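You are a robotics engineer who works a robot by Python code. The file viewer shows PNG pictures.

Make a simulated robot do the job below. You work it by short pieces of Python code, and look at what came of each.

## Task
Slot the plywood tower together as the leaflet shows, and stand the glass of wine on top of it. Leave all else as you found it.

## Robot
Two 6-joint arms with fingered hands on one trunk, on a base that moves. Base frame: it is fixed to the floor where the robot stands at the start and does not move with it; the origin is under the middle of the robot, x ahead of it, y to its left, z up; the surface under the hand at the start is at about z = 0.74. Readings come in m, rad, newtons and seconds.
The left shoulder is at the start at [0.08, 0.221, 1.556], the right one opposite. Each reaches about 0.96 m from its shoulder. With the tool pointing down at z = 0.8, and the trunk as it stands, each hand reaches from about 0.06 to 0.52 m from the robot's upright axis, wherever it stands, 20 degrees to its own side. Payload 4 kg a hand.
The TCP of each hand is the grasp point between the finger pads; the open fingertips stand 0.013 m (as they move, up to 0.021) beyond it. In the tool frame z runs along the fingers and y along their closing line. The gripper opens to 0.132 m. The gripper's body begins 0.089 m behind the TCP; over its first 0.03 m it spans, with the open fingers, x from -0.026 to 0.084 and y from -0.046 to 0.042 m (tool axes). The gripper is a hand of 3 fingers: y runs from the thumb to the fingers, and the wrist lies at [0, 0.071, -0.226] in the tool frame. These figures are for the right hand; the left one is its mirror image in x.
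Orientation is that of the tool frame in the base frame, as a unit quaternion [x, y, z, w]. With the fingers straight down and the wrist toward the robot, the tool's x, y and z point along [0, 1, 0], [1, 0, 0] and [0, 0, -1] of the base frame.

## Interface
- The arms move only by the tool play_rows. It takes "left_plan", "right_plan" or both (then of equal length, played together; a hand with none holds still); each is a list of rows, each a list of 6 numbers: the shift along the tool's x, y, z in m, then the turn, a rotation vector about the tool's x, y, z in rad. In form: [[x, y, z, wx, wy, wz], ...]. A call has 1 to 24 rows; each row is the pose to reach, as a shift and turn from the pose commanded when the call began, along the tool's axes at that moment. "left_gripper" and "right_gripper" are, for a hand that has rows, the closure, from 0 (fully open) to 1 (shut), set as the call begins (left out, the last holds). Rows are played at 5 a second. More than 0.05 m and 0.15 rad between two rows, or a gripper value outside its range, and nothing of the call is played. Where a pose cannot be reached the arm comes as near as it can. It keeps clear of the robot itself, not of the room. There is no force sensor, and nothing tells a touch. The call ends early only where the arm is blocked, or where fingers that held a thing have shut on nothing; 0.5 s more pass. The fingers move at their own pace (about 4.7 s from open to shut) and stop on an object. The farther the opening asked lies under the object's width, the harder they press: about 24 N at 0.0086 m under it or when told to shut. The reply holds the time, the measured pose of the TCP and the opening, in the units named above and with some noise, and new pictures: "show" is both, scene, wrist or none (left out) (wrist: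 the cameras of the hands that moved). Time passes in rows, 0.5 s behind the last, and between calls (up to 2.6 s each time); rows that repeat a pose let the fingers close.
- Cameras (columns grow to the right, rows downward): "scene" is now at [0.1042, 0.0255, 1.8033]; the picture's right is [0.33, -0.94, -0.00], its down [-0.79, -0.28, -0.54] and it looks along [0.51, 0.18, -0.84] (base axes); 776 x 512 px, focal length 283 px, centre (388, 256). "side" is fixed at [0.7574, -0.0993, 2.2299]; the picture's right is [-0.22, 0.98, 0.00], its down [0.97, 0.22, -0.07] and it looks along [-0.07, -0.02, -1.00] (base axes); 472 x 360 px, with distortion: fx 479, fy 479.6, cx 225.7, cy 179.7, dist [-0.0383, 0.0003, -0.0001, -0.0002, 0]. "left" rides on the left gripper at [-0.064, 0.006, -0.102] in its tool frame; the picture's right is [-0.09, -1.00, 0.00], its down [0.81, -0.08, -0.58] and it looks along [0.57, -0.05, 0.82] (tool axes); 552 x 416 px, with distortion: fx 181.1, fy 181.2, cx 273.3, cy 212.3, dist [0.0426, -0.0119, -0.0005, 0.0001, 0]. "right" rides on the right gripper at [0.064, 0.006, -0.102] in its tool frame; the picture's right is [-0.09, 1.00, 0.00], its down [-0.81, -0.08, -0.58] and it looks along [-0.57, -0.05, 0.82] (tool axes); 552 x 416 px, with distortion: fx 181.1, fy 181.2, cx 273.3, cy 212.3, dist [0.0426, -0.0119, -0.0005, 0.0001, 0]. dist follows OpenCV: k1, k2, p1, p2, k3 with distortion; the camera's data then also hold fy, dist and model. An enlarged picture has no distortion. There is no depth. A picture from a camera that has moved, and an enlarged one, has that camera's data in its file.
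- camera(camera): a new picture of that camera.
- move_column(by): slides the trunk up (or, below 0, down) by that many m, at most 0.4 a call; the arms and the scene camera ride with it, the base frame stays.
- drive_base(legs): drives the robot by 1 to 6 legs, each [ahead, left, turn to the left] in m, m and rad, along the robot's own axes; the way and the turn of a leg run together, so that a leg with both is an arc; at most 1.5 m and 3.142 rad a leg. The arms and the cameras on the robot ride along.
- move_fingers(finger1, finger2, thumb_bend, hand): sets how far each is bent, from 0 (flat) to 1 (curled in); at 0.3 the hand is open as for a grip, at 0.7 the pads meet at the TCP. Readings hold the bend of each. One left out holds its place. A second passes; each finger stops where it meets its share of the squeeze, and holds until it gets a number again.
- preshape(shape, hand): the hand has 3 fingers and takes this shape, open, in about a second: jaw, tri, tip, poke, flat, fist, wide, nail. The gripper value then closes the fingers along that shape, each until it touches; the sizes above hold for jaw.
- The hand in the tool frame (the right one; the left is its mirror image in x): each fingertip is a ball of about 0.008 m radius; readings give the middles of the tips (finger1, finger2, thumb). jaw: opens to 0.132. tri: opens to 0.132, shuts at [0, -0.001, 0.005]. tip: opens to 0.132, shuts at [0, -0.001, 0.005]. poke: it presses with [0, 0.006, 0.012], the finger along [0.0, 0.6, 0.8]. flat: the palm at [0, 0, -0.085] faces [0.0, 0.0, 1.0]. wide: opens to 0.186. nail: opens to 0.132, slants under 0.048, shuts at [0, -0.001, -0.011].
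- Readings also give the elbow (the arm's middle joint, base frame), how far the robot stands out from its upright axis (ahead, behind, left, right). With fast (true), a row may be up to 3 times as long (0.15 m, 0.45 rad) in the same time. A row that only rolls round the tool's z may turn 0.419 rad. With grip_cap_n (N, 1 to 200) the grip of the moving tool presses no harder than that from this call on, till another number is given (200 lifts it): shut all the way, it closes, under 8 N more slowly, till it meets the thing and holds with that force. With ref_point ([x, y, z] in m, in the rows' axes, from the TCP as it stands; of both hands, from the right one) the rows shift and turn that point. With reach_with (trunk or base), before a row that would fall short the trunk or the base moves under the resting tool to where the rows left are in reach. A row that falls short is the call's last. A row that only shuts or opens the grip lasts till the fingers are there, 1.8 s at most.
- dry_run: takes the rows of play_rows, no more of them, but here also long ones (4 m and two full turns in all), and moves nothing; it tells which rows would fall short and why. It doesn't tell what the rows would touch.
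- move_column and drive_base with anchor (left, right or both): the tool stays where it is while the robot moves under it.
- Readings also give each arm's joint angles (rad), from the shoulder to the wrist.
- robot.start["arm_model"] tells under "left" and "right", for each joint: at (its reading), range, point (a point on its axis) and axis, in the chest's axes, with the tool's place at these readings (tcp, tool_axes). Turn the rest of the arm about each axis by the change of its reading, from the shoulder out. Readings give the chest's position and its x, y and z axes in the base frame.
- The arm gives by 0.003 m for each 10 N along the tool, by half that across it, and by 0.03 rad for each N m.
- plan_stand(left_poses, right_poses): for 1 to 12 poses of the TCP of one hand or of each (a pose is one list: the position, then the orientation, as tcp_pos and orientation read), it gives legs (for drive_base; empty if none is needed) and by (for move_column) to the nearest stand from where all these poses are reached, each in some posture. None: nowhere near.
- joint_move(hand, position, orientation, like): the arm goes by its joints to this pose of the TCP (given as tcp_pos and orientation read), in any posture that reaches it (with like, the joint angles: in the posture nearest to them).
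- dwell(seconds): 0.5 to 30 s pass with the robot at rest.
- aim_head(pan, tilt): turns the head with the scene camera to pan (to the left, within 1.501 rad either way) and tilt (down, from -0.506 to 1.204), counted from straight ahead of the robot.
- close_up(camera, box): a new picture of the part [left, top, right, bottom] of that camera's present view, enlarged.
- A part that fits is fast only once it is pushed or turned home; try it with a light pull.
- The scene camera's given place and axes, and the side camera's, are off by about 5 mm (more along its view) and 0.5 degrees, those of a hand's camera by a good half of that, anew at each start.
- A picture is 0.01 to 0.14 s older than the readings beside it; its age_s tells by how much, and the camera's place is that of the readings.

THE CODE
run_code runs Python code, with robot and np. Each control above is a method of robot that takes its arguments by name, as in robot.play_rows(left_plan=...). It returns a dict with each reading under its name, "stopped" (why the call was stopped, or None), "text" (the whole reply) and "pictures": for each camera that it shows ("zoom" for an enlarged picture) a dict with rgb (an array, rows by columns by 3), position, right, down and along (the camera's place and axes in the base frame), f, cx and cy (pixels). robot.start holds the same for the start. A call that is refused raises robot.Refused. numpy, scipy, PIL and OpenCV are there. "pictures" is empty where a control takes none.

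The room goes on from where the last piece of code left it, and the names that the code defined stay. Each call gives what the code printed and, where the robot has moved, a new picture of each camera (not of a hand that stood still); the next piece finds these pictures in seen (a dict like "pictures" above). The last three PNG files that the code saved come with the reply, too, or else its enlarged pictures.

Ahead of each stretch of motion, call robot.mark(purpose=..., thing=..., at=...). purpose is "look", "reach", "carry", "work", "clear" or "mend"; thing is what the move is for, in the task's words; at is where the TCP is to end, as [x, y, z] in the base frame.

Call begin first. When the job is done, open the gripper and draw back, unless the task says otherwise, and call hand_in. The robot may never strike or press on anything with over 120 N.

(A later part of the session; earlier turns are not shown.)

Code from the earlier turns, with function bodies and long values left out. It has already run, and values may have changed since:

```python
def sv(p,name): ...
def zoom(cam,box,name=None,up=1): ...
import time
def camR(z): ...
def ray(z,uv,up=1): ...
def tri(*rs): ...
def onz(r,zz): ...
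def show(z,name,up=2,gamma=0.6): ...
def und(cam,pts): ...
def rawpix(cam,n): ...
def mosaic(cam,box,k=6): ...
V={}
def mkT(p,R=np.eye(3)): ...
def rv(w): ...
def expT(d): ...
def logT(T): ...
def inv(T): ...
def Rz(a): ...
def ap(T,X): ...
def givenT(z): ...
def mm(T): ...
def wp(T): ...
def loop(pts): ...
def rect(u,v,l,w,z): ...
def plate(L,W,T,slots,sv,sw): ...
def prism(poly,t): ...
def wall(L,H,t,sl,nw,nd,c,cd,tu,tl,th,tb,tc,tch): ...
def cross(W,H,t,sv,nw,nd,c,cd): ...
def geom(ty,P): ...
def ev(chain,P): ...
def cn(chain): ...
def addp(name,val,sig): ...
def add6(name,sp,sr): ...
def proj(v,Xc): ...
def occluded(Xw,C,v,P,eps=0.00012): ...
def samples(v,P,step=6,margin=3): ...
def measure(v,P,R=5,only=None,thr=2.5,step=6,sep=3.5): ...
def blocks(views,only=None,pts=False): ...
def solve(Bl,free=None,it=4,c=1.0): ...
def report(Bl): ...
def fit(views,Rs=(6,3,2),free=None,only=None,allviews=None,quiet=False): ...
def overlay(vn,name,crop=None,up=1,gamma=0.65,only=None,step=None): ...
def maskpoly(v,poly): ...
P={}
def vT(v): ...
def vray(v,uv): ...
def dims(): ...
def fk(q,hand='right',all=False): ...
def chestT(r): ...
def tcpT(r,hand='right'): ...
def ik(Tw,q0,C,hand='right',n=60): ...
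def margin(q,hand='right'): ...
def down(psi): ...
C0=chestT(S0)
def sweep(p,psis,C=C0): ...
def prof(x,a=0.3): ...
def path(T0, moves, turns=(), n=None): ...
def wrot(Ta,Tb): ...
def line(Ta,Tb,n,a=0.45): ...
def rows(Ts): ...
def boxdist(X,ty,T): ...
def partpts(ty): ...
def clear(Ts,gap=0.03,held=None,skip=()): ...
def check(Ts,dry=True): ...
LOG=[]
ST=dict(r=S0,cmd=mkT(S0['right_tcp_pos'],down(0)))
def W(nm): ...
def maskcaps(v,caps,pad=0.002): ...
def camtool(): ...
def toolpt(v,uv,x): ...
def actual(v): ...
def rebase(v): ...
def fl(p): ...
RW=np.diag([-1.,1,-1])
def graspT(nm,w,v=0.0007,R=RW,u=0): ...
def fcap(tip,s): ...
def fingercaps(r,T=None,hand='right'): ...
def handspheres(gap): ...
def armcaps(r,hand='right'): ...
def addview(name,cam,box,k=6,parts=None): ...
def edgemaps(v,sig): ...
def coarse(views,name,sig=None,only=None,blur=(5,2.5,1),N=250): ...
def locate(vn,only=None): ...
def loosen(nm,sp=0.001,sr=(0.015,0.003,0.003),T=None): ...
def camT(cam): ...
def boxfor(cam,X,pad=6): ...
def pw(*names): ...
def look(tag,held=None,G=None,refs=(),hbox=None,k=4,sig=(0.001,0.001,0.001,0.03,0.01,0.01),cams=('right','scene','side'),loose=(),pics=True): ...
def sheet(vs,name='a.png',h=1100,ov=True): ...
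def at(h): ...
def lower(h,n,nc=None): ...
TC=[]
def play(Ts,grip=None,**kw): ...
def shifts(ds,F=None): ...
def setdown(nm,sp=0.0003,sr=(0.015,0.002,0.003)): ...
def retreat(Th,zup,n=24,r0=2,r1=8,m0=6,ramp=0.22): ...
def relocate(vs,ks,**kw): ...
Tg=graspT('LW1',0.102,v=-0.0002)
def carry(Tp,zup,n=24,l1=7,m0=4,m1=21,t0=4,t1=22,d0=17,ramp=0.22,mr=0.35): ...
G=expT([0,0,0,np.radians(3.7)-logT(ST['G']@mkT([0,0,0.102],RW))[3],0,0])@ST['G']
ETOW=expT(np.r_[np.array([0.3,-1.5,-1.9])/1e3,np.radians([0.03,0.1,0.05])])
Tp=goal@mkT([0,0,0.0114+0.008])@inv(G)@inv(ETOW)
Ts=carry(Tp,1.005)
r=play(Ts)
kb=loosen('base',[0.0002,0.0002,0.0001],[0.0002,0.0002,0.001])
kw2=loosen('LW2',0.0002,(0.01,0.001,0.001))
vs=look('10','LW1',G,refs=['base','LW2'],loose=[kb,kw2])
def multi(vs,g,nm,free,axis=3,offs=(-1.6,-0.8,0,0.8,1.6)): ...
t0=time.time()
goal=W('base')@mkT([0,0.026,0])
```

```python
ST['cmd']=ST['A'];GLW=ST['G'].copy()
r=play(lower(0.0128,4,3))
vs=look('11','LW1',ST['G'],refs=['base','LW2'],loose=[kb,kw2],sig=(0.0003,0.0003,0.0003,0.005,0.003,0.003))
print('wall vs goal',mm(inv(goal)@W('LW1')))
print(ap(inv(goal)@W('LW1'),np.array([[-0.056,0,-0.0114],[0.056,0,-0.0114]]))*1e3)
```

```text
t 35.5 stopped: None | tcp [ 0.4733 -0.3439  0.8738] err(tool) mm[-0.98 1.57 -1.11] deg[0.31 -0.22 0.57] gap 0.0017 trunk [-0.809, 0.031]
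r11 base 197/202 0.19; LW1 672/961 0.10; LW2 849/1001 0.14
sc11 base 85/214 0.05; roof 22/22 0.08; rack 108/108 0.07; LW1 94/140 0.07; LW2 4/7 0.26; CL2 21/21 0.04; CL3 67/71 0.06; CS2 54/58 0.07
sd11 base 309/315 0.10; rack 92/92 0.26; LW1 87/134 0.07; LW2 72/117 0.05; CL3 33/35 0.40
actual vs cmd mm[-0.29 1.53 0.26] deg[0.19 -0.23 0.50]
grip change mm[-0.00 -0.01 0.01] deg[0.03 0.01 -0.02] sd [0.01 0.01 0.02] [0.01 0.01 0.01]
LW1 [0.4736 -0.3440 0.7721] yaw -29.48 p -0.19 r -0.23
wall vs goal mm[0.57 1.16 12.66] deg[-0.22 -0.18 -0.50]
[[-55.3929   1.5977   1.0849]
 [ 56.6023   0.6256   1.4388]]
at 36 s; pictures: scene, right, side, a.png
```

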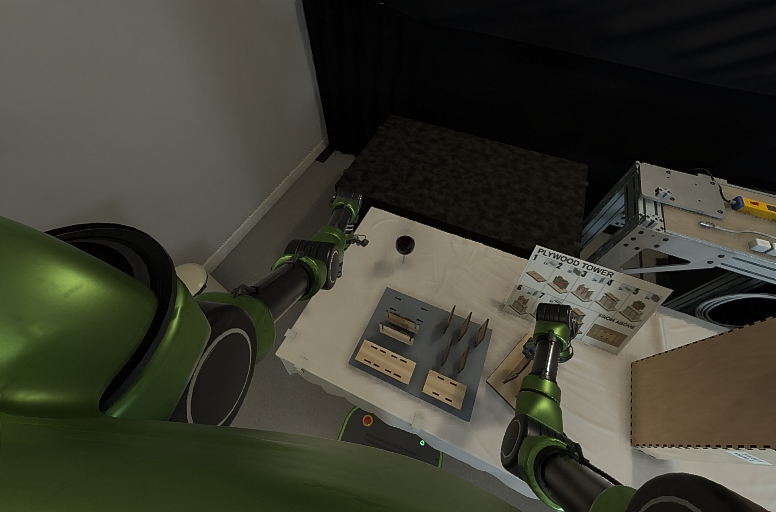

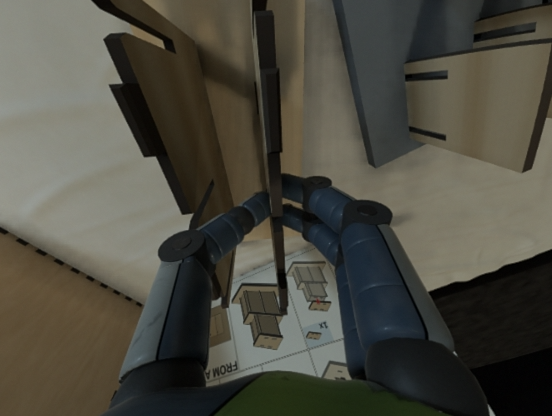

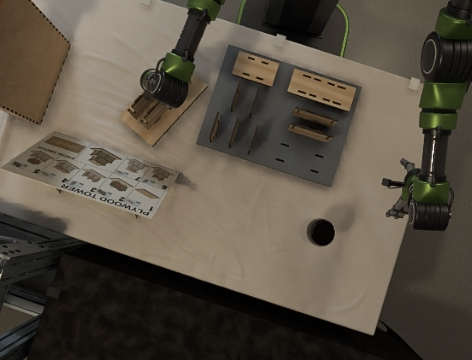

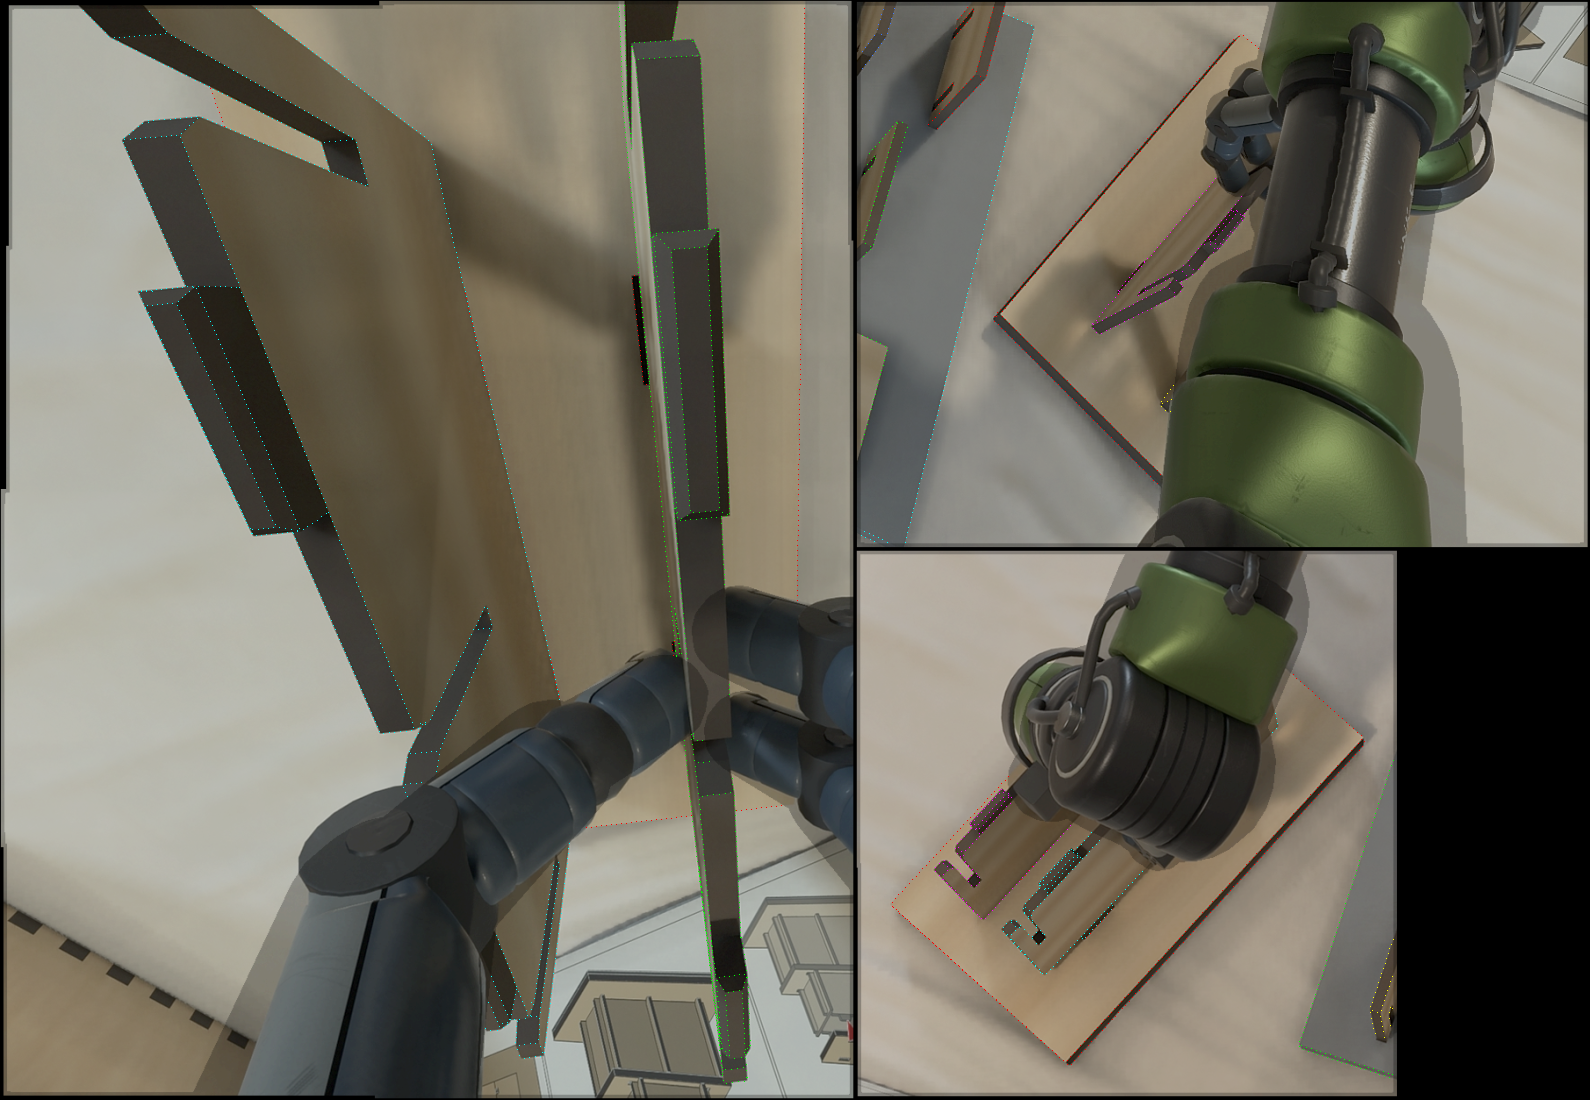

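```python
def jl(vn):
    r_=V[vn]['r'];i=[k for k,l in enumerate(LOG) if l[1] is r_][0];Tc_=LOG[i][0] if i>=6 else TC[i];Tp_=LOG[i-1][0] if i>=7 else TC[i-1]
    qm=np.array(r_['right_joint angles']);qc,_=ik(Tc_,qm,C0);qa,_=ik(actual(V[vn]),qm,C0);qp,_=ik(Tp_,qm,C0);w=np.array([0,0.071,-0.226])
    print(vn,'err',mm(inv(Tc_)@actual(V[vn])),'wrist',np.round(1e3*(ap(actual(V[vn]),w)-ap(Tc_,w)),1))
    print('    dq cmd',np.round(np.delete(qc-qp,2)*1e3,1),'act-cmd',np.round(np.delete(qa-qc,2)*1e3,1),'read-cmd',np.round(np.delete(qm-qc,2)*1e3,1))
for n in('r5','r6','r7','r8','r9','r10','r11'): jl(n)
q=np.array(r['right_joint angles']);qa,_=ik(ST['A'],q,C0)
for h in(0.0127,0.009,0): print(np.round(np.delete(ik(at(h),q,C0)[0]-qa,2)*1e3,1))
```

```text
r5 err mm[-0.02 -1.42 -1.97] deg[0.02 0.05 0.09] wrist [-0.5 -1.4  1.9]
    dq cmd [ 936.  -269.3   29.5 -140.  -418.4 1017.4] act-cmd [ 3.7 -1.2  7.1 -0.5 -4.3 -5.6] read-cmd [  9.3  -7.6  22.8   0.3  -6.4 -12.3]
r6 err mm[1.27 -1.79 -1.79] deg[0.05 0.35 -0.08] wrist [-0.8 -1.5  1.6]
    dq cmd [ -3.2  -1.4 -30.1   0.7  26.1  26.3] act-cmd [  4.1  -2.2   7.6  -0.4  -5.9 -11.4] read-cmd [  8.5 -10.2  22.9  -0.3  -8.5 -19.6]
r7 err mm[1.55 -1.37 -4.00] deg[0.07 0.29 -0.07] wrist [-1.1 -0.9  3.8]
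    dq cmd [ -0.1  17.8 -66.8  -0.4  40.   28.4] act-cmd [  3.   -5.7  18.8  -0.5 -12.3 -14.1] read-cmd [  8.5 -10.   30.7   0.1 -13.5 -20. ]
r8 err mm[-0.48 1.27 -1.54] deg[0.10 -0.05 0.13] wrist [-1.6  0.6  1.4]
    dq cmd [-1007.2   172.5   -71.8    47.6   505.   -879.7] act-cmd [-3.1 -3.5  9.2 -1.6 -6.2  2.9] read-cmd [ -3.3 -16.5  34.5  -0.5 -14.5  -2.2]
r9 err mm[0.44 2.64 -0.43] deg[-0.00 0.06 0.12] wrist [-2.6  0.2  0.4]
    dq cmd [0. 0. 0. 0. 0. 0.] act-cmd [-3.8 -7.5 12.7  0.  -8.2  1.4] read-cmd [ -3.8 -23.6  43.5   4.2 -18.3  -8. ]
r10 err mm[0.96 -2.21 -1.15] deg[0.05 0.11 -0.20] wrist [-1.7 -1.4  1. ]
    dq cmd [ 881.5 -203.3  345.    42.9 -777.8  809.8] act-cmd [ 4.  -4.8  8.9 -2.2 -0.8 -9.6] read-cmd [  8.7 -12.3  26.5  -2.7  -4.6 -16.8]
r11 err mm[0.74 -0.63 -0.93] deg[0.24 -0.11 0.31] wrist [-0.6  0.6  0.7]
    dq cmd [ 12.7   5.5 -21.3  19.5  29.7 -23. ] act-cmd [-1.1 -2.5  5.2 -3.2 -6.1  4.7] read-cmd [  3.  -10.8  22.8  -2.2 -10.3  -3.8]
[  5.4  -2.3   3.7   1.7   5.4 -14. ]
[  5.4   0.6 -11.2   2.   15.4  -7.4]
[  5.4   8.3 -48.4   2.6  40.1   8.7]
at 36 s; pictures: none, as the robot has not moved
```

```python
lib10='''
BL=np.array([2.6,0.7,0,1.0,0.5,2.5,7.5])/1e3
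def track(Ts):
    E=ST['true']@inv(ST['cmd']);q=ik(ST['true'],ST['r']['right_joint angles'],ST['C'])[0];s=ST['s'].copy()
    for T in Ts:
        q2=ik(E@T,q,ST['C'])[0];s=np.clip(s+q2-q,-BL,BL);q=q2
    return s
def play(Ts,grip=None,**kw):
    if grip is not None: kw['right_gripper']=float(grip)
    s=track(Ts)
    r=robot.play_rows(right_plan=rows(Ts),**kw);ST['true']=ST['true']@inv(ST['cmd'])@Ts[-1];ST['r']=r;ST['cmd']=Ts[-1];LOG.append((ST['true'],r));ST['s']=s
    print('t %.1f'%r['t'],'stopped:',r['stopped'],'| tcp',np.array(r['right_tcp_pos']),'gap',r['right_finger_gap'],'trunk',r['trunk travel left (down, up)'],'s',np.round(np.delete(s,2)*1e3,1))
    if r['stopped']: print(r['text'])
    return r
def fine(Td,A=None):
    # Td: where the hand is really to be; gives the poses to command (with ST['cmd']=ST['true'])
    A=ST['A'] if A is None else A;C=ST['C'];ST['cmd']=ST['true'].copy()
    qc=ik(ST['true'],ST['r']['right_joint angles'],C)[0];qa=ik(A,qc,C)[0];q=qa.copy();qh=qa.copy();s=ST['s'].copy();out=[]
    E=ST['true']@inv(C@fk(qc))
    for T in Td:
        q=ik(T,q,C)[0];d=q-qh;mv=(np.abs(d)>0.0008)|(d*s>0.9*np.abs(d)*BL);qh=np.where(mv,q,qh);s=np.where(mv,BL*np.sign(d),s)
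        out.append(E@C@fk(qc+qh-qa+s-ST['s']))
    return out
def fplay(Td,**kw):
    r=play(fine(Td),**kw);ST['cmd']=Td[-1];return r
def blend(hs,ws):
    # heights of the part over its seat, and how much of the sideways error is taken out by then
    T=ST['A']@ST['G'];e=logT(inv(goal)@T);out=[]
    for h,w in zip(hs,ws):
        x=e*(1-w);x[2]=h;out.append(goal@expT(x)@inv(ST['G']))
    return out
'''
exec(lib10)
ST['C']=C0;ST['s']=BL*np.array([1,1,0,-1,1,1,-1])
Td=blend([0.0122,0.0112,0.009,0.0055,0.002,-0.001,-0.0022],[0.9]+[1]*6)
print(np.round(np.array(rows(fine(Td)))*1e3,1))
robot.mark(purpose='work',thing='second long wall, pressed into the base',at=fl(Td[-1][:3,3]))
r=fplay(Td)
kb=loosen('base',[0.0005,0.0005,0.0001],[0.0002,0.0002,0.004]);kw2=loosen('LW2',0.0005,(0.01,0.001,0.004))
vs=look('12','LW1',ST['G'],refs=['base','LW2'],loose=[kb,kw2],sig=(0.0007,0.0005,0.001,0.01,0.01,0.005))
goal=W('base')@mkT([0,0.026,0]);print('base moved',mm(expT(P[kb])));print('wall vs goal',mm(inv(goal)@W('LW1')));print('other',mm(inv(W('base'))@W('LW2')));jl('r12')
```

```text
[[ 0.6 -1.5  0.3 -3.6  2.8 -7.7]
 [ 1.6 -2.1  2.1 -3.2  5.9 -8.5]
 [-1.1 -1.9  3.5 -3.8 -5.8  3.1]
 [-1.1 -2.2  7.  -3.9 -5.8  3.1]
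 [-1.2 -2.5 10.5 -3.9 -5.8  3.2]
 [-1.2 -2.7 13.5 -3.9 -5.8  3.2]
 [-1.2 -2.8 14.6 -3.9 -5.8  3.2]]
t 37.3 stopped: None | tcp [ 0.4725 -0.3456  0.86  ] gap 0.002 trunk [-0.809, 0.031] s [ 2.6  0.7 -1.   0.5  2.5  7.5]
r12 base 181/205 0.20; LW1 614/943 0.09; LW2 954/1043 0.16
sc12 base 89/218 0.05; roof 23/23 0.06; rack 107/107 0.05; LW1 100/132 0.07; LW2 2/6 0.26; CL2 21/21 0.03; CL3 67/71 0.06; CS2 54/58 0.07
sd12 base 308/316 0.10; rack 92/92 0.28; LW1 78/127 0.10; LW2 73/118 0.06; CL3 33/35 0.39
actual vs cmd mm[-0.37 0.09 -2.02] deg[-0.09 -0.51 0.39]
grip change mm[0.02 -0.02 -0.25] deg[0.07 0.50 -0.16] sd [0.01 0.01 0.02] [0.01 0.01 0.01]
LW1 [0.4728 -0.3450 0.7595] yaw -29.21 p 0.01 r 0.01
base moved mm[0.00 -0.01 -0.01] deg[-0.00 -0.00 0.00]
wall vs goal mm[0.36 -0.07 0.05] deg[0.02 0.02 -0.23]
other mm[0.35 -25.79 0.01] deg[0.05 0.00 -0.00]
r12 err mm[1.65 -0.55 -2.94] deg[0.16 -0.07 0.03] wrist [-1.7  0.7  2.7]
    dq cmd [  5.4  10.4 -57.8   2.6  46.2  27.6] act-cmd [-0.9 -8.  18.8 -2.7 -9.9 -3.9] read-cmd [  4.6 -14.2  31.5  -1.8 -10.5 -10.5]
at 37 s; pictures: scene, right, side, a.png
```

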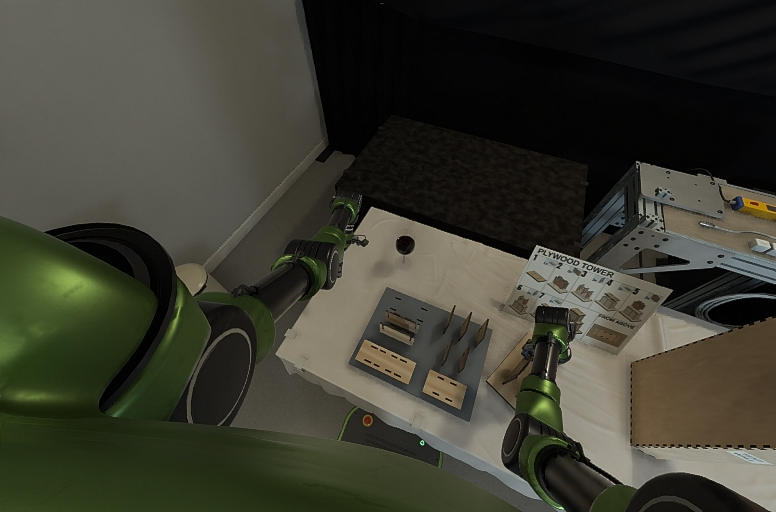

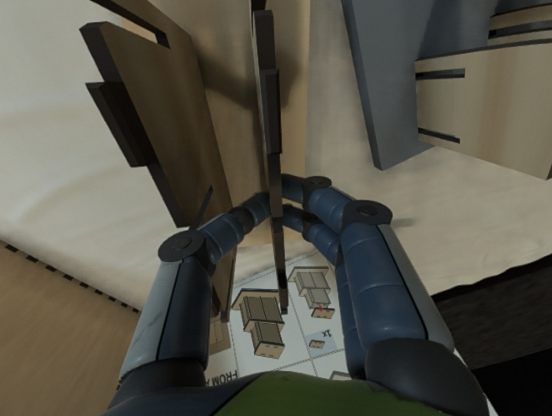

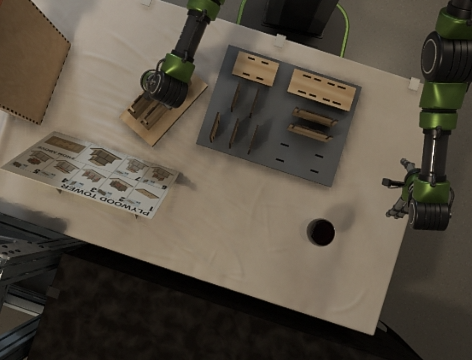

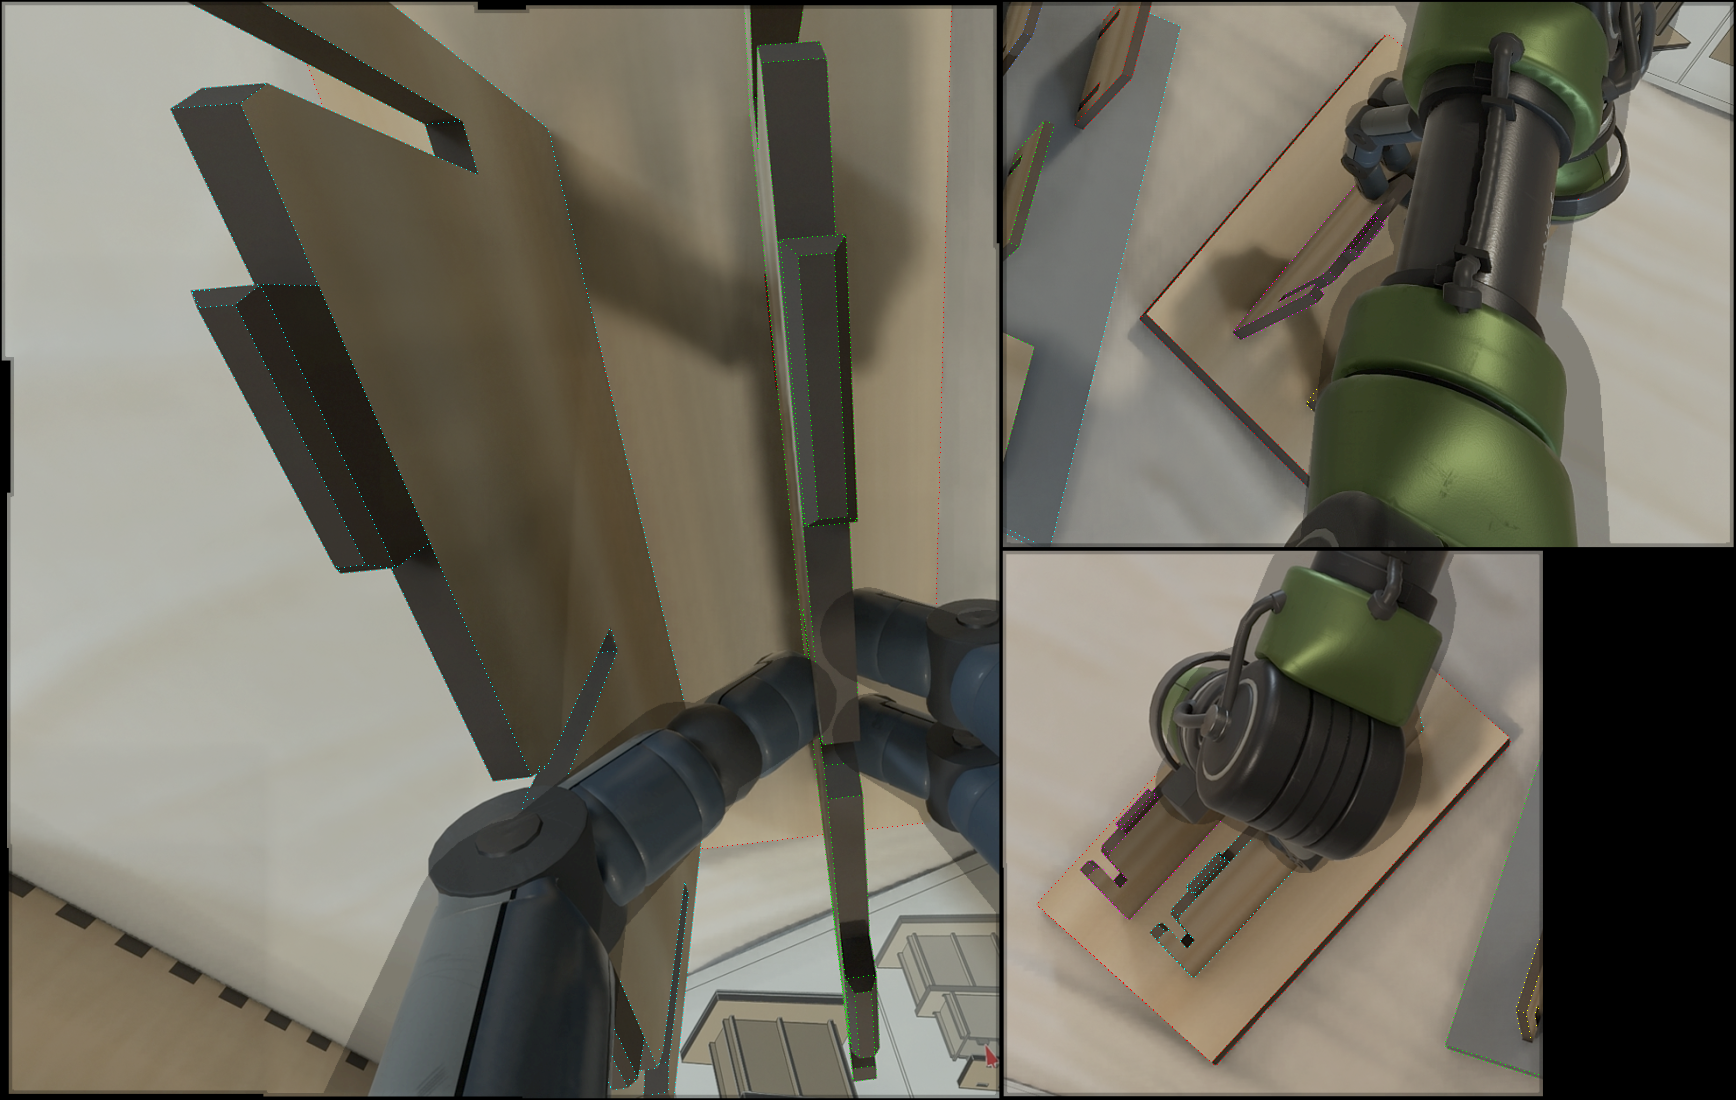

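```python
BL[6]=0.006;ST['s']=np.clip(ST['s'],-BL,BL)
kw1=setdown('LW1')
def crossgoal(u,top=0.1199,on='base'): return W(on)@mkT([u,0,top],Rz(np.pi/2))
qt=np.array([0.3,0,0,1.8,-0.2,-1.1,-2.8]);qr=np.array([-0.3,0.3,0,1.0,-0.6,-1.6,-1.1])
for tilt in(0,4,8):
    Rg=RW@rv([0,np.radians(tilt),0]);Gc=expT([0,0,0,np.radians(4),0,0])@inv(mkT([0,0,-0.012],Rg))
    print('tilt',tilt)
    for u,top in((-0.088,.12),(0,.12),(0.088,.12),(-0.053,.222),(0.053,.222)):
        print('  ',u,[(round(margin(ik(mkT([0,0,h])@crossgoal(u,top)@inv(Gc),qt,C0)[0]),2)) for h in (0,0.145 if top<.2 else .115)],np.round(ik(mkT([0,0,.12])@crossgoal(u,top)@inv(Gc),qt,C0)[0],2))
    for nm in('CL3','CL1','CS2','CS1'): print('  ',nm,[round(margin(ik(mkT([0,0,h])@graspT(nm,-0.012,0,Rg),qr,C0)[0]),2) for h in(0,0.05,0.1,0.15)])
```

```text
tilt 0
   -0.088 [np.float64(0.15), np.float64(0.08)] [ 0.29 -0.31  0.    2.08 -0.14 -1.16 -2.91]
   0 [np.float64(0.08), np.float64(0.02)] [ 0.34 -0.07  0.    1.87 -0.1  -1.17 -2.97]
   0.088 [np.float64(0.04), np.float64(-0.01)] [ 0.38  0.16  0.    1.6  -0.08 -1.13 -3.  ]
   -0.053 [np.float64(0.07), np.float64(0.03)] [ 0.32 -0.14  0.    2.24 -0.11 -1.48 -2.98]
   0.053 [np.float64(0.02), np.float64(-0.01)] [ 0.37  0.13  0.    1.94 -0.08 -1.45 -3.02]
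   CL3 [np.float64(0.43), np.float64(0.3), np.float64(0.18), np.float64(0.07)]
   CL1 [np.float64(0.38), np.float64(0.22), np.float64(0.09), np.float64(-0.03)]
   CS2 [np.float64(0.36), np.float64(0.23), np.float64(0.11), np.float64(-0.01)]
   CS1 [np.float64(0.3), np.float64(0.16), np.float64(0.04), np.float64(-0.08)]
tilt 4
   -0.088 [np.float64(0.24), np.float64(0.11)] [ 0.23 -0.3   0.    2.07 -0.23 -1.18 -2.87]
   0 [np.float64(0.15), np.float64(0.05)] [ 0.3  -0.07  0.    1.86 -0.19 -1.19 -2.94]
   0.088 [np.float64(0.11), np.float64(0.01)] [ 0.34  0.16  0.    1.59 -0.17 -1.14 -2.98]
   -0.053 [np.float64(0.11), np.float64(0.04)] [ 0.26 -0.13  0.    2.23 -0.2  -1.5  -2.97]
   0.053 [np.float64(0.05), np.float64(-0.01)] [ 0.33  0.14  0.    1.93 -0.16 -1.45 -3.02]
   CL3 [np.float64(0.41), np.float64(0.27), np.float64(0.15), np.float64(0.04)]
   CL1 [np.float64(0.39), np.float64(0.21), np.float64(0.07), np.float64(-0.05)]
   CS2 [np.float64(0.33), np.float64(0.19), np.float64(0.07), np.float64(-0.05)]
   CS1 [np.float64(0.28), np.float64(0.14), np.float64(0.01), np.float64(-0.11)]
tilt 8
   -0.088 [np.float64(0.31), np.float64(0.15)] [ 0.18 -0.28  0.    2.05 -0.32 -1.21 -2.83]
   0 [np.float64(0.21), np.float64(0.07)] [ 0.26 -0.06  0.    1.84 -0.28 -1.2  -2.92]
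   0.088 [np.float64(0.17), np.float64(0.03)] [ 0.31  0.17  0.    1.57 -0.25 -1.15 -2.95]
   -0.053 [np.float64(0.15), np.float64(0.04)] [ 0.21 -0.12  0.    2.21 -0.28 -1.51 -2.96]
   0.053 [np.float64(0.07), np.float64(-0.01)] [ 0.29  0.14  0.    1.92 -0.24 -1.46 -3.02]
   CL3 [np.float64(0.39), np.float64(0.24), np.float64(0.12), np.float64(0.0)]
   CL1 [np.float64(0.41), np.float64(0.2), np.float64(0.05), np.float64(-0.08)]
   CS2 [np.float64(0.3), np.float64(0.16), np.float64(0.04), np.float64(-0.08)]
   CS1 [np.float64(0.26), np.float64(0.11), np.float64(-0.02), np.float64(-0.14)]
at 37 s; pictures: none, as the robot has not moved
```

```python
Gc=expT([0,0,0,np.radians(4),0,0])@inv(mkT([0,0,-0.012],RW))
for u,top,h in((0.088,.12,.14),(0.053,.222,.11)):
    T1=mkT([0,0,h])@crossgoal(u,top)@inv(Gc);T2=crossgoal(u,top)@inv(Gc)
    print(robot.dry_run(right_plan=rows(line(ST['cmd'],T1,14,0.1)+line(T1,T2,4,0.1)))['text'])
qw=np.array([0.2,0.1,0,1.5,-0.7,-1.8,-1.4]);qk=np.array([-0.8,0.3,0,1.2,-0.6,-1,-2])
def mg(T,q,C):
    q,e=ik(T,q,C);return round(float(margin(q)),2) if e<1e-4 else -9
for dx,dy,dz in((0,0,0),(0,-0.04,0),(0,-0.06,0),(0,-0.04,0.028)):
    C=mkT([dx,dy,dz])@C0;print(dx,dy,dz)
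    print('  cross',[mg(mkT([0,0,h])@crossgoal(u,top)@inv(Gc),qt,C) for u,top,h in((0.088,.12,.145),(0.088,.12,0),(0.053,.222,.115))])
    for tilt in(0,-8):
        Rg=RW@rv([0,np.radians(tilt),0]);Gs=expT([0,0,0,np.radians(4),0,0])@inv(mkT([0,0,0.072],Rg))
        print('  tilt',tilt,'SW',[mg(W('base')@mkT([0,v_,0.132+0.035])@inv(Gs),qw,C) for v_ in(-.026,.026)],'roof',mg(W('base')@mkT([0,0,0.228+0.035],Rg),qw,C),'picks',[mg(graspT(n,w_,0,Rg),qk,C) for n,w_ in(('SW2',.072),('SW1',.072),('deck',0),('roof',0))])
```

```text
every row is in reach
right fingertips at the last pose, as now bent (base frame): [[0.524, -0.418, 0.865], [0.536, -0.397, 0.865], [0.544, -0.416, 0.866]]
every row is in reach
right fingertips at the last pose, as now bent (base frame): [[0.493, -0.401, 0.967], [0.504, -0.38, 0.967], [0.513, -0.398, 0.968]]
0 0 0
  cross [-0.01, 0.04, -0.01]
  tilt 0 SW [0.12, 0.06] roof 0.02 picks [0.94, 0.98, 0.77, 0.79]
  tilt -8 SW [0.22, 0.15] roof 0.11 picks [1.03, 1.03, 0.8, 0.74]
0 -0.04 0
  cross [0.08, 0.16, 0.07]
  tilt 0 SW [0.06, 0.0] roof -0.04 picks [0.77, 0.92, 0.72, 0.85]
  tilt -8 SW [0.16, 0.09] roof 0.04 picks [0.9, 0.96, 0.75, 0.8]
0 -0.06 0
  cross [0.13, 0.22, 0.11]
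  tilt 0 SW [0.03, -0.02] roof -0.07 picks [0.66, 0.84, 0.71, 0.89]
  tilt -8 SW [0.13, 0.06] roof 0.01 picks [0.82, 0.93, 0.73, 0.83]
0 -0.04 0.028
  cross [0.09, 0.19, 0.08]
  tilt 0 SW [0.13, 0.07] roof 0.02 picks [0.52, 0.75, 0.58, 0.89]
  tilt -8 SW [0.22, 0.15] roof 0.1 picks [0.71, 0.88, 0.75, 0.84]
at 37 s; pictures: scene, side
```

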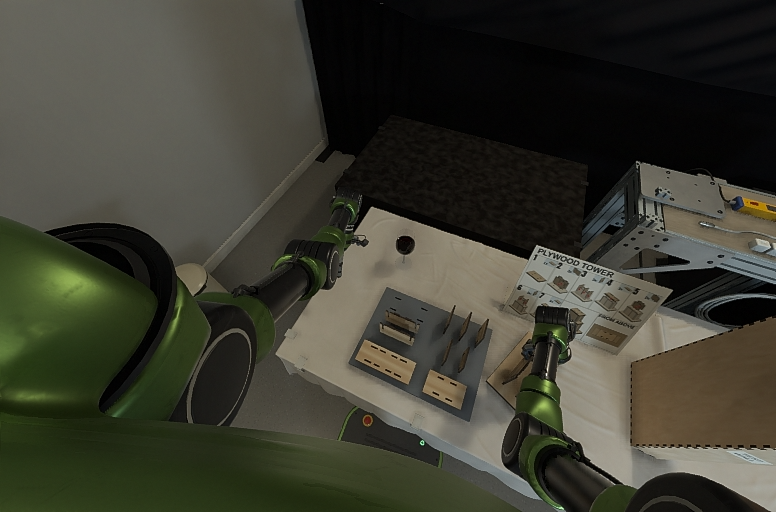

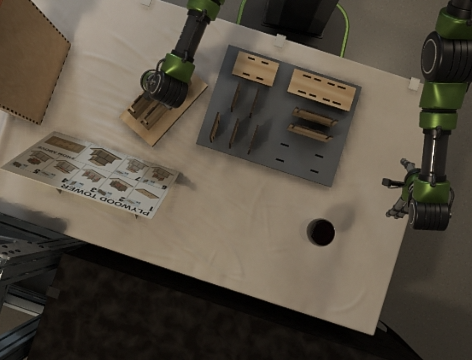

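```python
EW=mkT([-0.0012,-0.0005,0.0012])
def reach(Tg,zup,n,r0=2,r1=8,m0=5,m1=None,d0=None,ramp=0.35):
    ST['cmd']=ST['true'].copy();T0=ST['cmd'];Th=inv(EW)@Tg;d=(Th-T0)[:3,3];up=zup-T0[2,3];m1=m1 or n-3;d0=d0 or n-6
    return path(T0,[([0,0,0.002],0,2),([0,0,up-0.002],r0,r1),([d[0],d[1],0],m0,m1,0.45),([0,0,d[2]-up],d0,n,0.5)],[(wrot(T0,Th),m0,m1,ramp)],n)
Tg=graspT('CL3',-0.012,v=-0.0002)
Ts=reach(Tg,0.925,17);check(Ts);clear(Ts,0.021)
robot.mark(purpose='reach',thing='first tall cross wall',at=fl(Tg[:3,3]))
r=play(Ts,0.84)
k1=loosen('CL3',0.0002,(0.005,0.002,0.002))
vs=look('13',refs=['CL3','CL2','base','LW1','LW2'],hbox=[60,0,450,300],loose=[k1,kw1,kw2],k=3)
print('hand vs grasp',mm(inv(Tg)@ST['A']))
for n in('LW1','LW2'):print(n,mm(inv(W('base'))@W(n)))
```

```text
margins [0.43 0.43 0.42 0.39 0.34 0.29 0.26 0.26 0.25 0.24 0.24 0.25 0.29 0.34 0.4  0.43 0.44] qend [-0.23  0.27  0.    1.04 -0.66 -1.57 -1.16] max step [0.033 0.07 ]
dry: every row is in reach
right fingertips at the last pose, as now bent (base frame): [[0.504, -0.18, 0.852], [0.528, -0.182, 0.852], [0.515, -0.197, 0.854]]
clear: hand-LW1 7.1@0, hand-LW2 -1.0@0, hand-CL3 6.9@16, hand-CL2 13.3@16
t 41.0 stopped: None | tcp [ 0.5145 -0.1882  0.8561] gap 0.0195 trunk [-0.809, 0.031] s [-2.6  0.7 -1.   0.5  2.5  6. ]
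r13 base 205/276 0.09; rack 112/114 0.07; LW1 207/219 0.17; CL1 136/145 0.33; CL2 150/153 0.13; CL3 143/209 0.13; CS1 51/118 0.17; CS2 87/93 0.15
sc13 base 79/133 0.09; roof 85/90 0.06; rack 96/97 0.10; LW1 104/189 0.06; LW2 183/226 0.06; CL1 41/57 0.15; CL2 66/86 0.06; CL3 22/24 0.09; CS1 18/36 0.12; CS2 67/73 0.08
sd13 base 395/403 0.12; rack 141/142 0.26; LW1 220/296 0.08; LW2 232/308 0.11; CL2 27/30 0.15; CL3 15/17 0.05
actual vs cmd mm[1.53 -0.38 -2.06] deg[0.00 -0.02 -0.11]
hand vs grasp mm[0.38 0.22 -0.86] deg[0.00 -0.02 -0.11]
LW1 mm[0.42 25.91 -0.10] deg[0.03 -0.01 -0.20]
LW2 mm[0.39 -25.86 0.01] deg[0.04 -0.01 0.01]
at 41 s; pictures: scene, right, side, a.png
```

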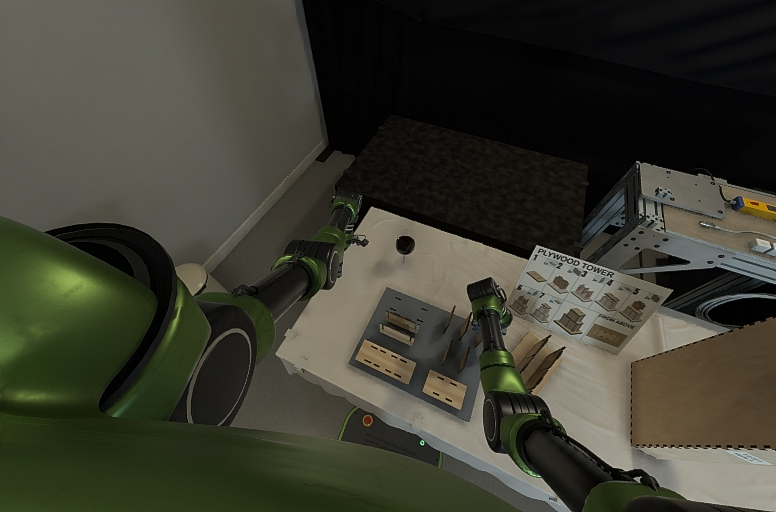

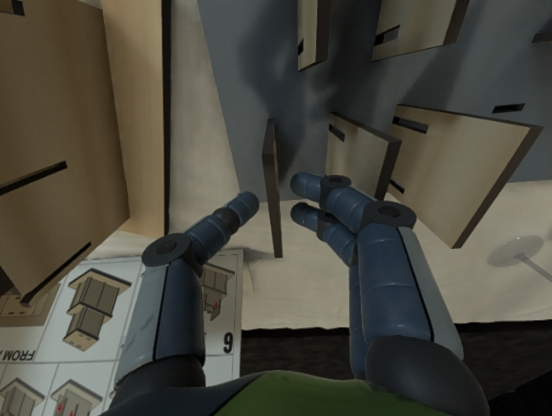

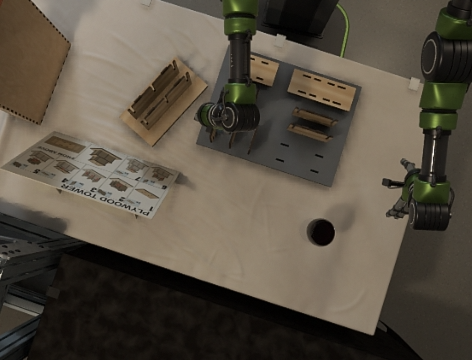

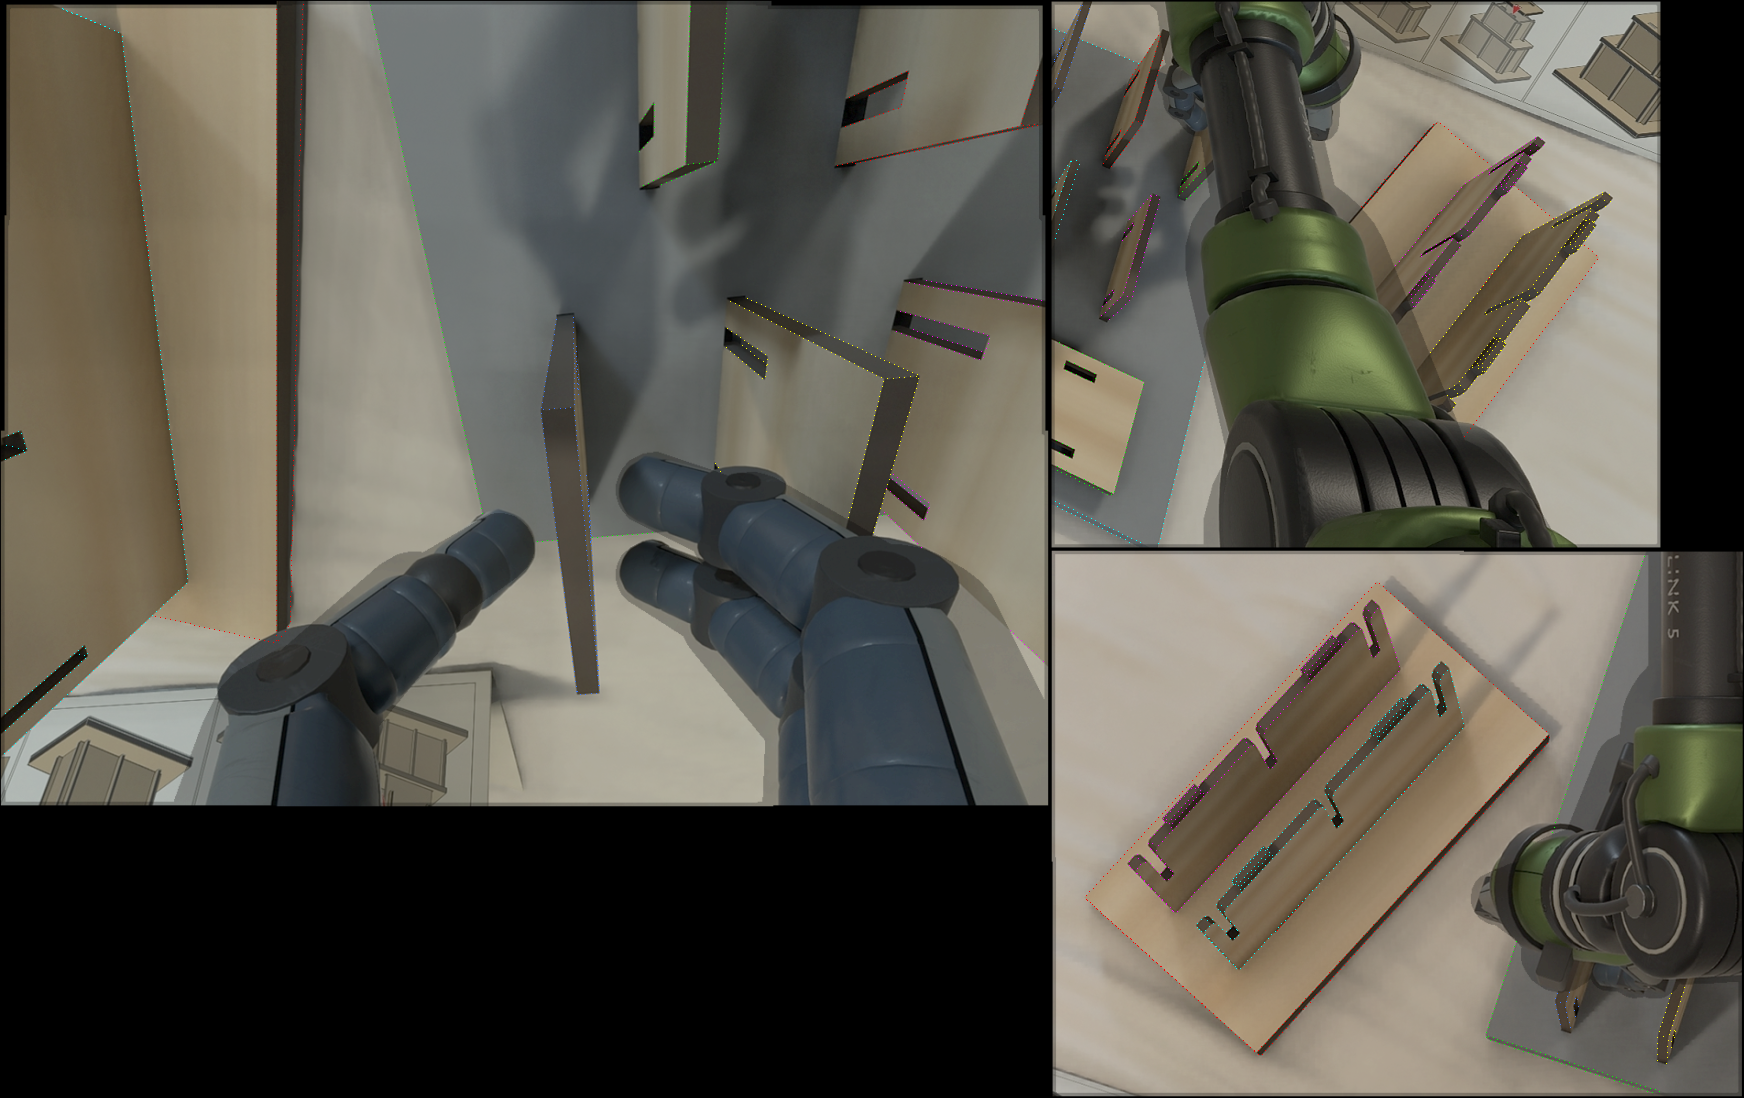

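```python
def grab(tag,nm,w0,Rg=RW,hbox=[200,0,450,300]):
    r=play([ST['cmd']],1.0);print(r['right_fingertips'])
    G0=inv(ST['A'])@W(nm);ST['cmd']=ST['A'].copy()
    vs=look(tag,nm,G0,hbox=list(hbox),cams=('right',),sig=(0.001,0.001,0.001,0.015,0.005,0.005))
    e=logT(ST['G']@mkT([0,0,w0],Rg));print('in hand',mm(expT(e)));return e
def rolled(e,deg): return mkT([0,0,0.004])@expT([0,0,0,np.radians(deg)-e[3],0,0])@mkT([0,0,-0.004])@ST['G']
e=grab('14','CL3',-0.012)
G=rolled(e,3.5);goal=crossgoal(-0.088+0.0004)
ST['cmd']=ST['true'].copy();Tp=inv(EW)@goal@mkT([0,0,0.128])@inv(G)
Ts=carry(Tp,1.016,n=18,l1=8,m0=5,m1=16,t0=4,t1=15,d0=13,ramp=0.35,mr=0.45);check(Ts);clear(Ts[1:],0.002,('CL3',G))
```

```text
t 42.4 stopped: None | tcp [ 0.5147 -0.188   0.8557] gap 0.0013 trunk [-0.809, 0.031] s [-2.6  0.7 -1.   0.5  2.5  6. ]
[[0.0122, 0.0097, 0.0056], [-0.0118, 0.0085, 0.0049], [-0.0007, -0.0077, 0.0047]]
r14 rack 128/129 0.09; CL1 187/226 0.45; CL2 211/215 0.10; CL3 151/159 0.09; CS1 122/157 0.11; CS2 118/123 0.12
actual vs cmd mm[-0.18 0.15 0.50] deg[-0.07 -0.01 0.01]
grip change mm[0.51 1.72 -1.76] deg[1.14 0.54 0.05] sd [0.1  0.02 0.16] [0.04 0.14 0.03]
CL3 [0.5157 -0.1868 0.8692] yaw -5.06 p 0.54 r -1.01
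in hand mm[0.16 1.66 -0.93] deg[1.08 0.60 0.16]
margins [0.43 0.4  0.33 0.23 0.15 0.12 0.16 0.25 0.36 0.48 0.55 0.43 0.23 0.11 0.08 0.08 0.08 0.08] qend [ 0.3  -0.3   0.    2.08 -0.12 -1.16 -2.92] max step [0.038 0.162]
dry: every row is in reach
right fingertips at the last pose, as now bent (base frame): [[0.371, -0.332, 0.991], [0.382, -0.311, 0.991], [0.392, -0.33, 0.991]]
clear: hand-CL2 26.1@0, CL3-rack 1.6@0, CL3-LW1 7.6@16, CL3-LW2 7.5@16
at 42 s; pictures: scene, right, side, a.png
```

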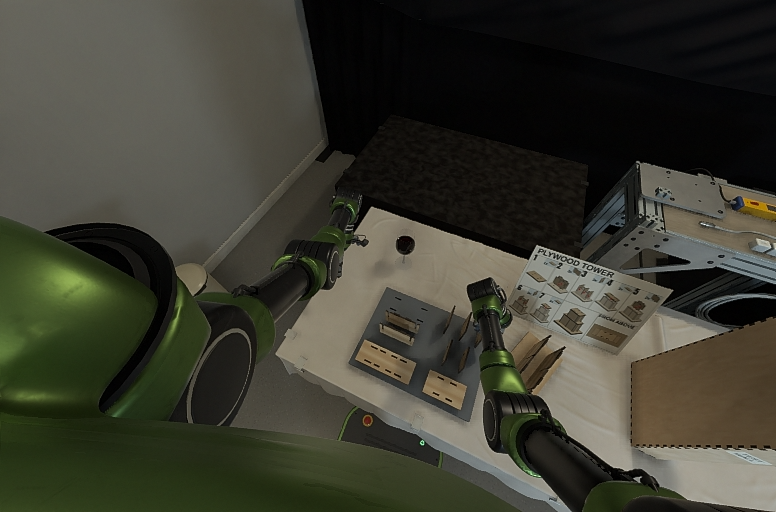

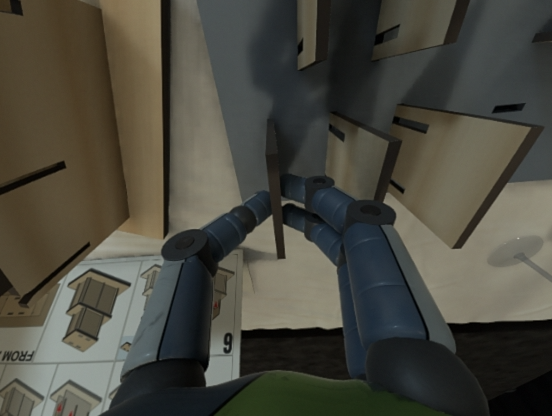

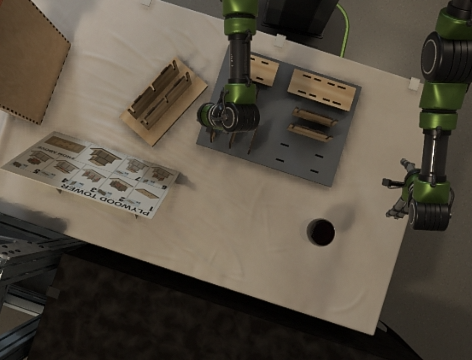

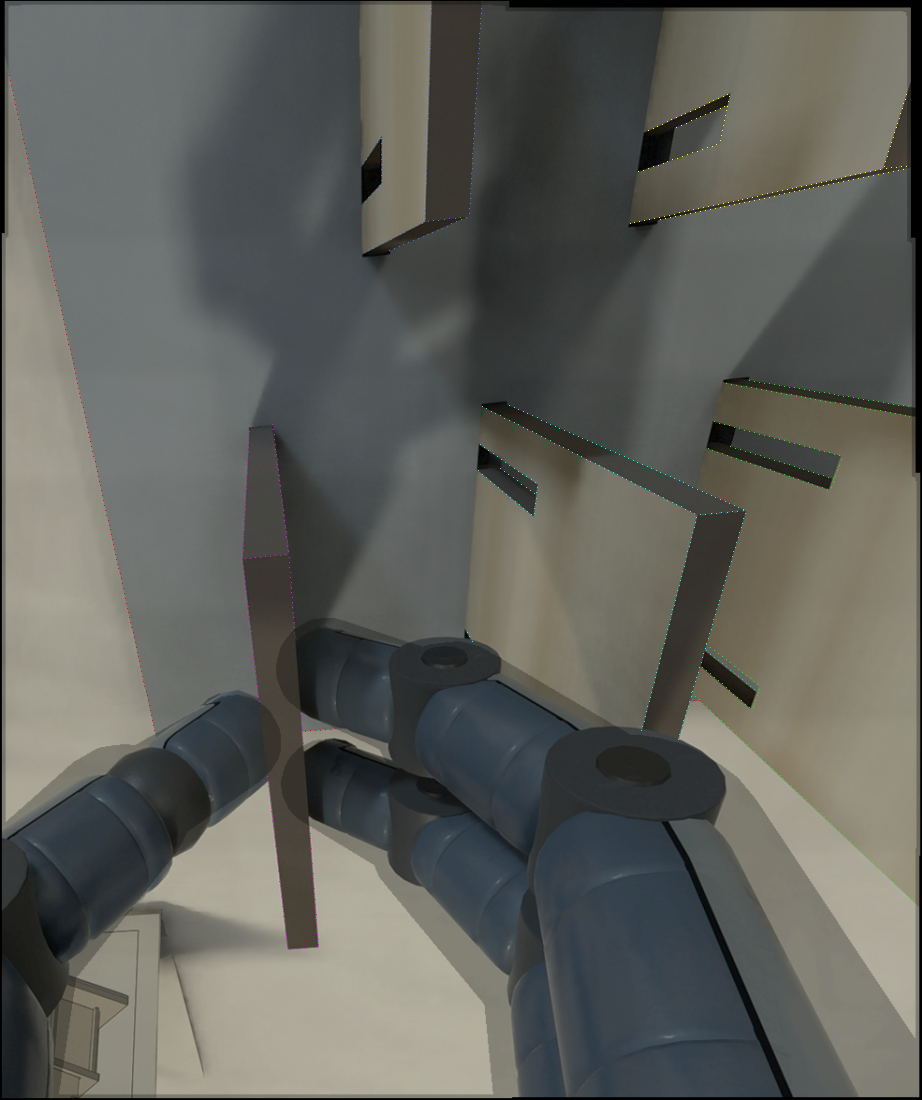

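```python
Tp=inv(EW)@goal@mkT([0,0,0.134])@inv(G)
Ts=carry(Tp,1.016,n=19,l1=8,m0=5,m1=17,t0=4,t1=17,d0=14,ramp=0.35,mr=0.45);check(Ts,False);clear(Ts[1:],0.002,('CL3',G))
robot.mark(purpose='carry',thing='first tall cross wall, to the near notches',at=fl((goal@inv(G))[:3,3]))
r=play(Ts)
def towerloose(names,s=1):
    return [loosen(n,np.array([0.0003,0.0003,0.0001])*s,np.array([0.0002,0.0002,0.002] if n=='base' else [0.004,0.001,0.002])*s) for n in names]
ks=towerloose(['base','LW1','LW2'])
vs=look('15','CL3',G,refs=['base','LW1','LW2'],loose=ks,sig=(0.001,0.001,0.001,0.04,0.015,0.015))
print('vs goal',mm(inv(goal)@W('CL3')));print(ap(inv(goal)@W('CL3'),np.array([[-0.026,0,-0.12],[0.026,0,-0.12]]))*1e3)
```

```text
margins [0.43 0.4  0.33 0.23 0.15 0.11 0.13 0.19 0.28 0.38 0.49 0.53 0.47 0.28 0.14 0.09 0.08 0.08 0.08] qend [ 0.3  -0.3   0.    2.1  -0.12 -1.18 -2.92] max step [0.038 0.137]
clear: hand-CL2 26.1@0, CL3-rack 1.6@0, CL3-LW1 13.4@17, CL3-LW2 13.3@17
t 46.5 stopped: None | tcp [ 0.3848 -0.3268  1.0024] gap 0.0016 trunk [-0.809, 0.031] s [ 2.6 -0.7 -1.  -0.3  2.5 -4. ]
r15 base 227/251 0.10; rack 41/45 0.10; LW1 303/428 0.11; LW2 393/510 0.10; CL1 9/57 0.07; CL2 63/74 0.11; CL3 122/164 0.06; CS1 4/4 0.27; CS2 7/7 0.09
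sc15 base 160/295 0.06; roof 22/22 0.03; rack 112/112 0.08; LW1 170/248 0.08; LW2 81/89 0.08; CL2 21/21 0.03; CL3 107/129 0.16; CS2 54/58 0.05
sd15 base 367/376 0.12; rack 93/93 0.22; LW1 213/289 0.07; LW2 212/290 0.06; CL3 53/62 0.11
actual vs cmd mm[1.26 0.59 -2.35] deg[-0.08 0.06 0.13]
grip change mm[-0.36 0.01 0.24] deg[-0.38 0.03 0.03] sd [0.05 0.01 0.06] [0.02 0.03 0.02]
CL3 [0.3837 -0.3251 1.0143] yaw 60.87 p 0.11 r 0.45
vs goal mm[0.12 -0.45 134.95] deg[0.46 0.10 -0.15]
[[-26.0913   0.5825  14.9967]
 [ 25.9084   0.4462  14.9034]]
at 47 s; pictures: scene, right, side, a.png
```

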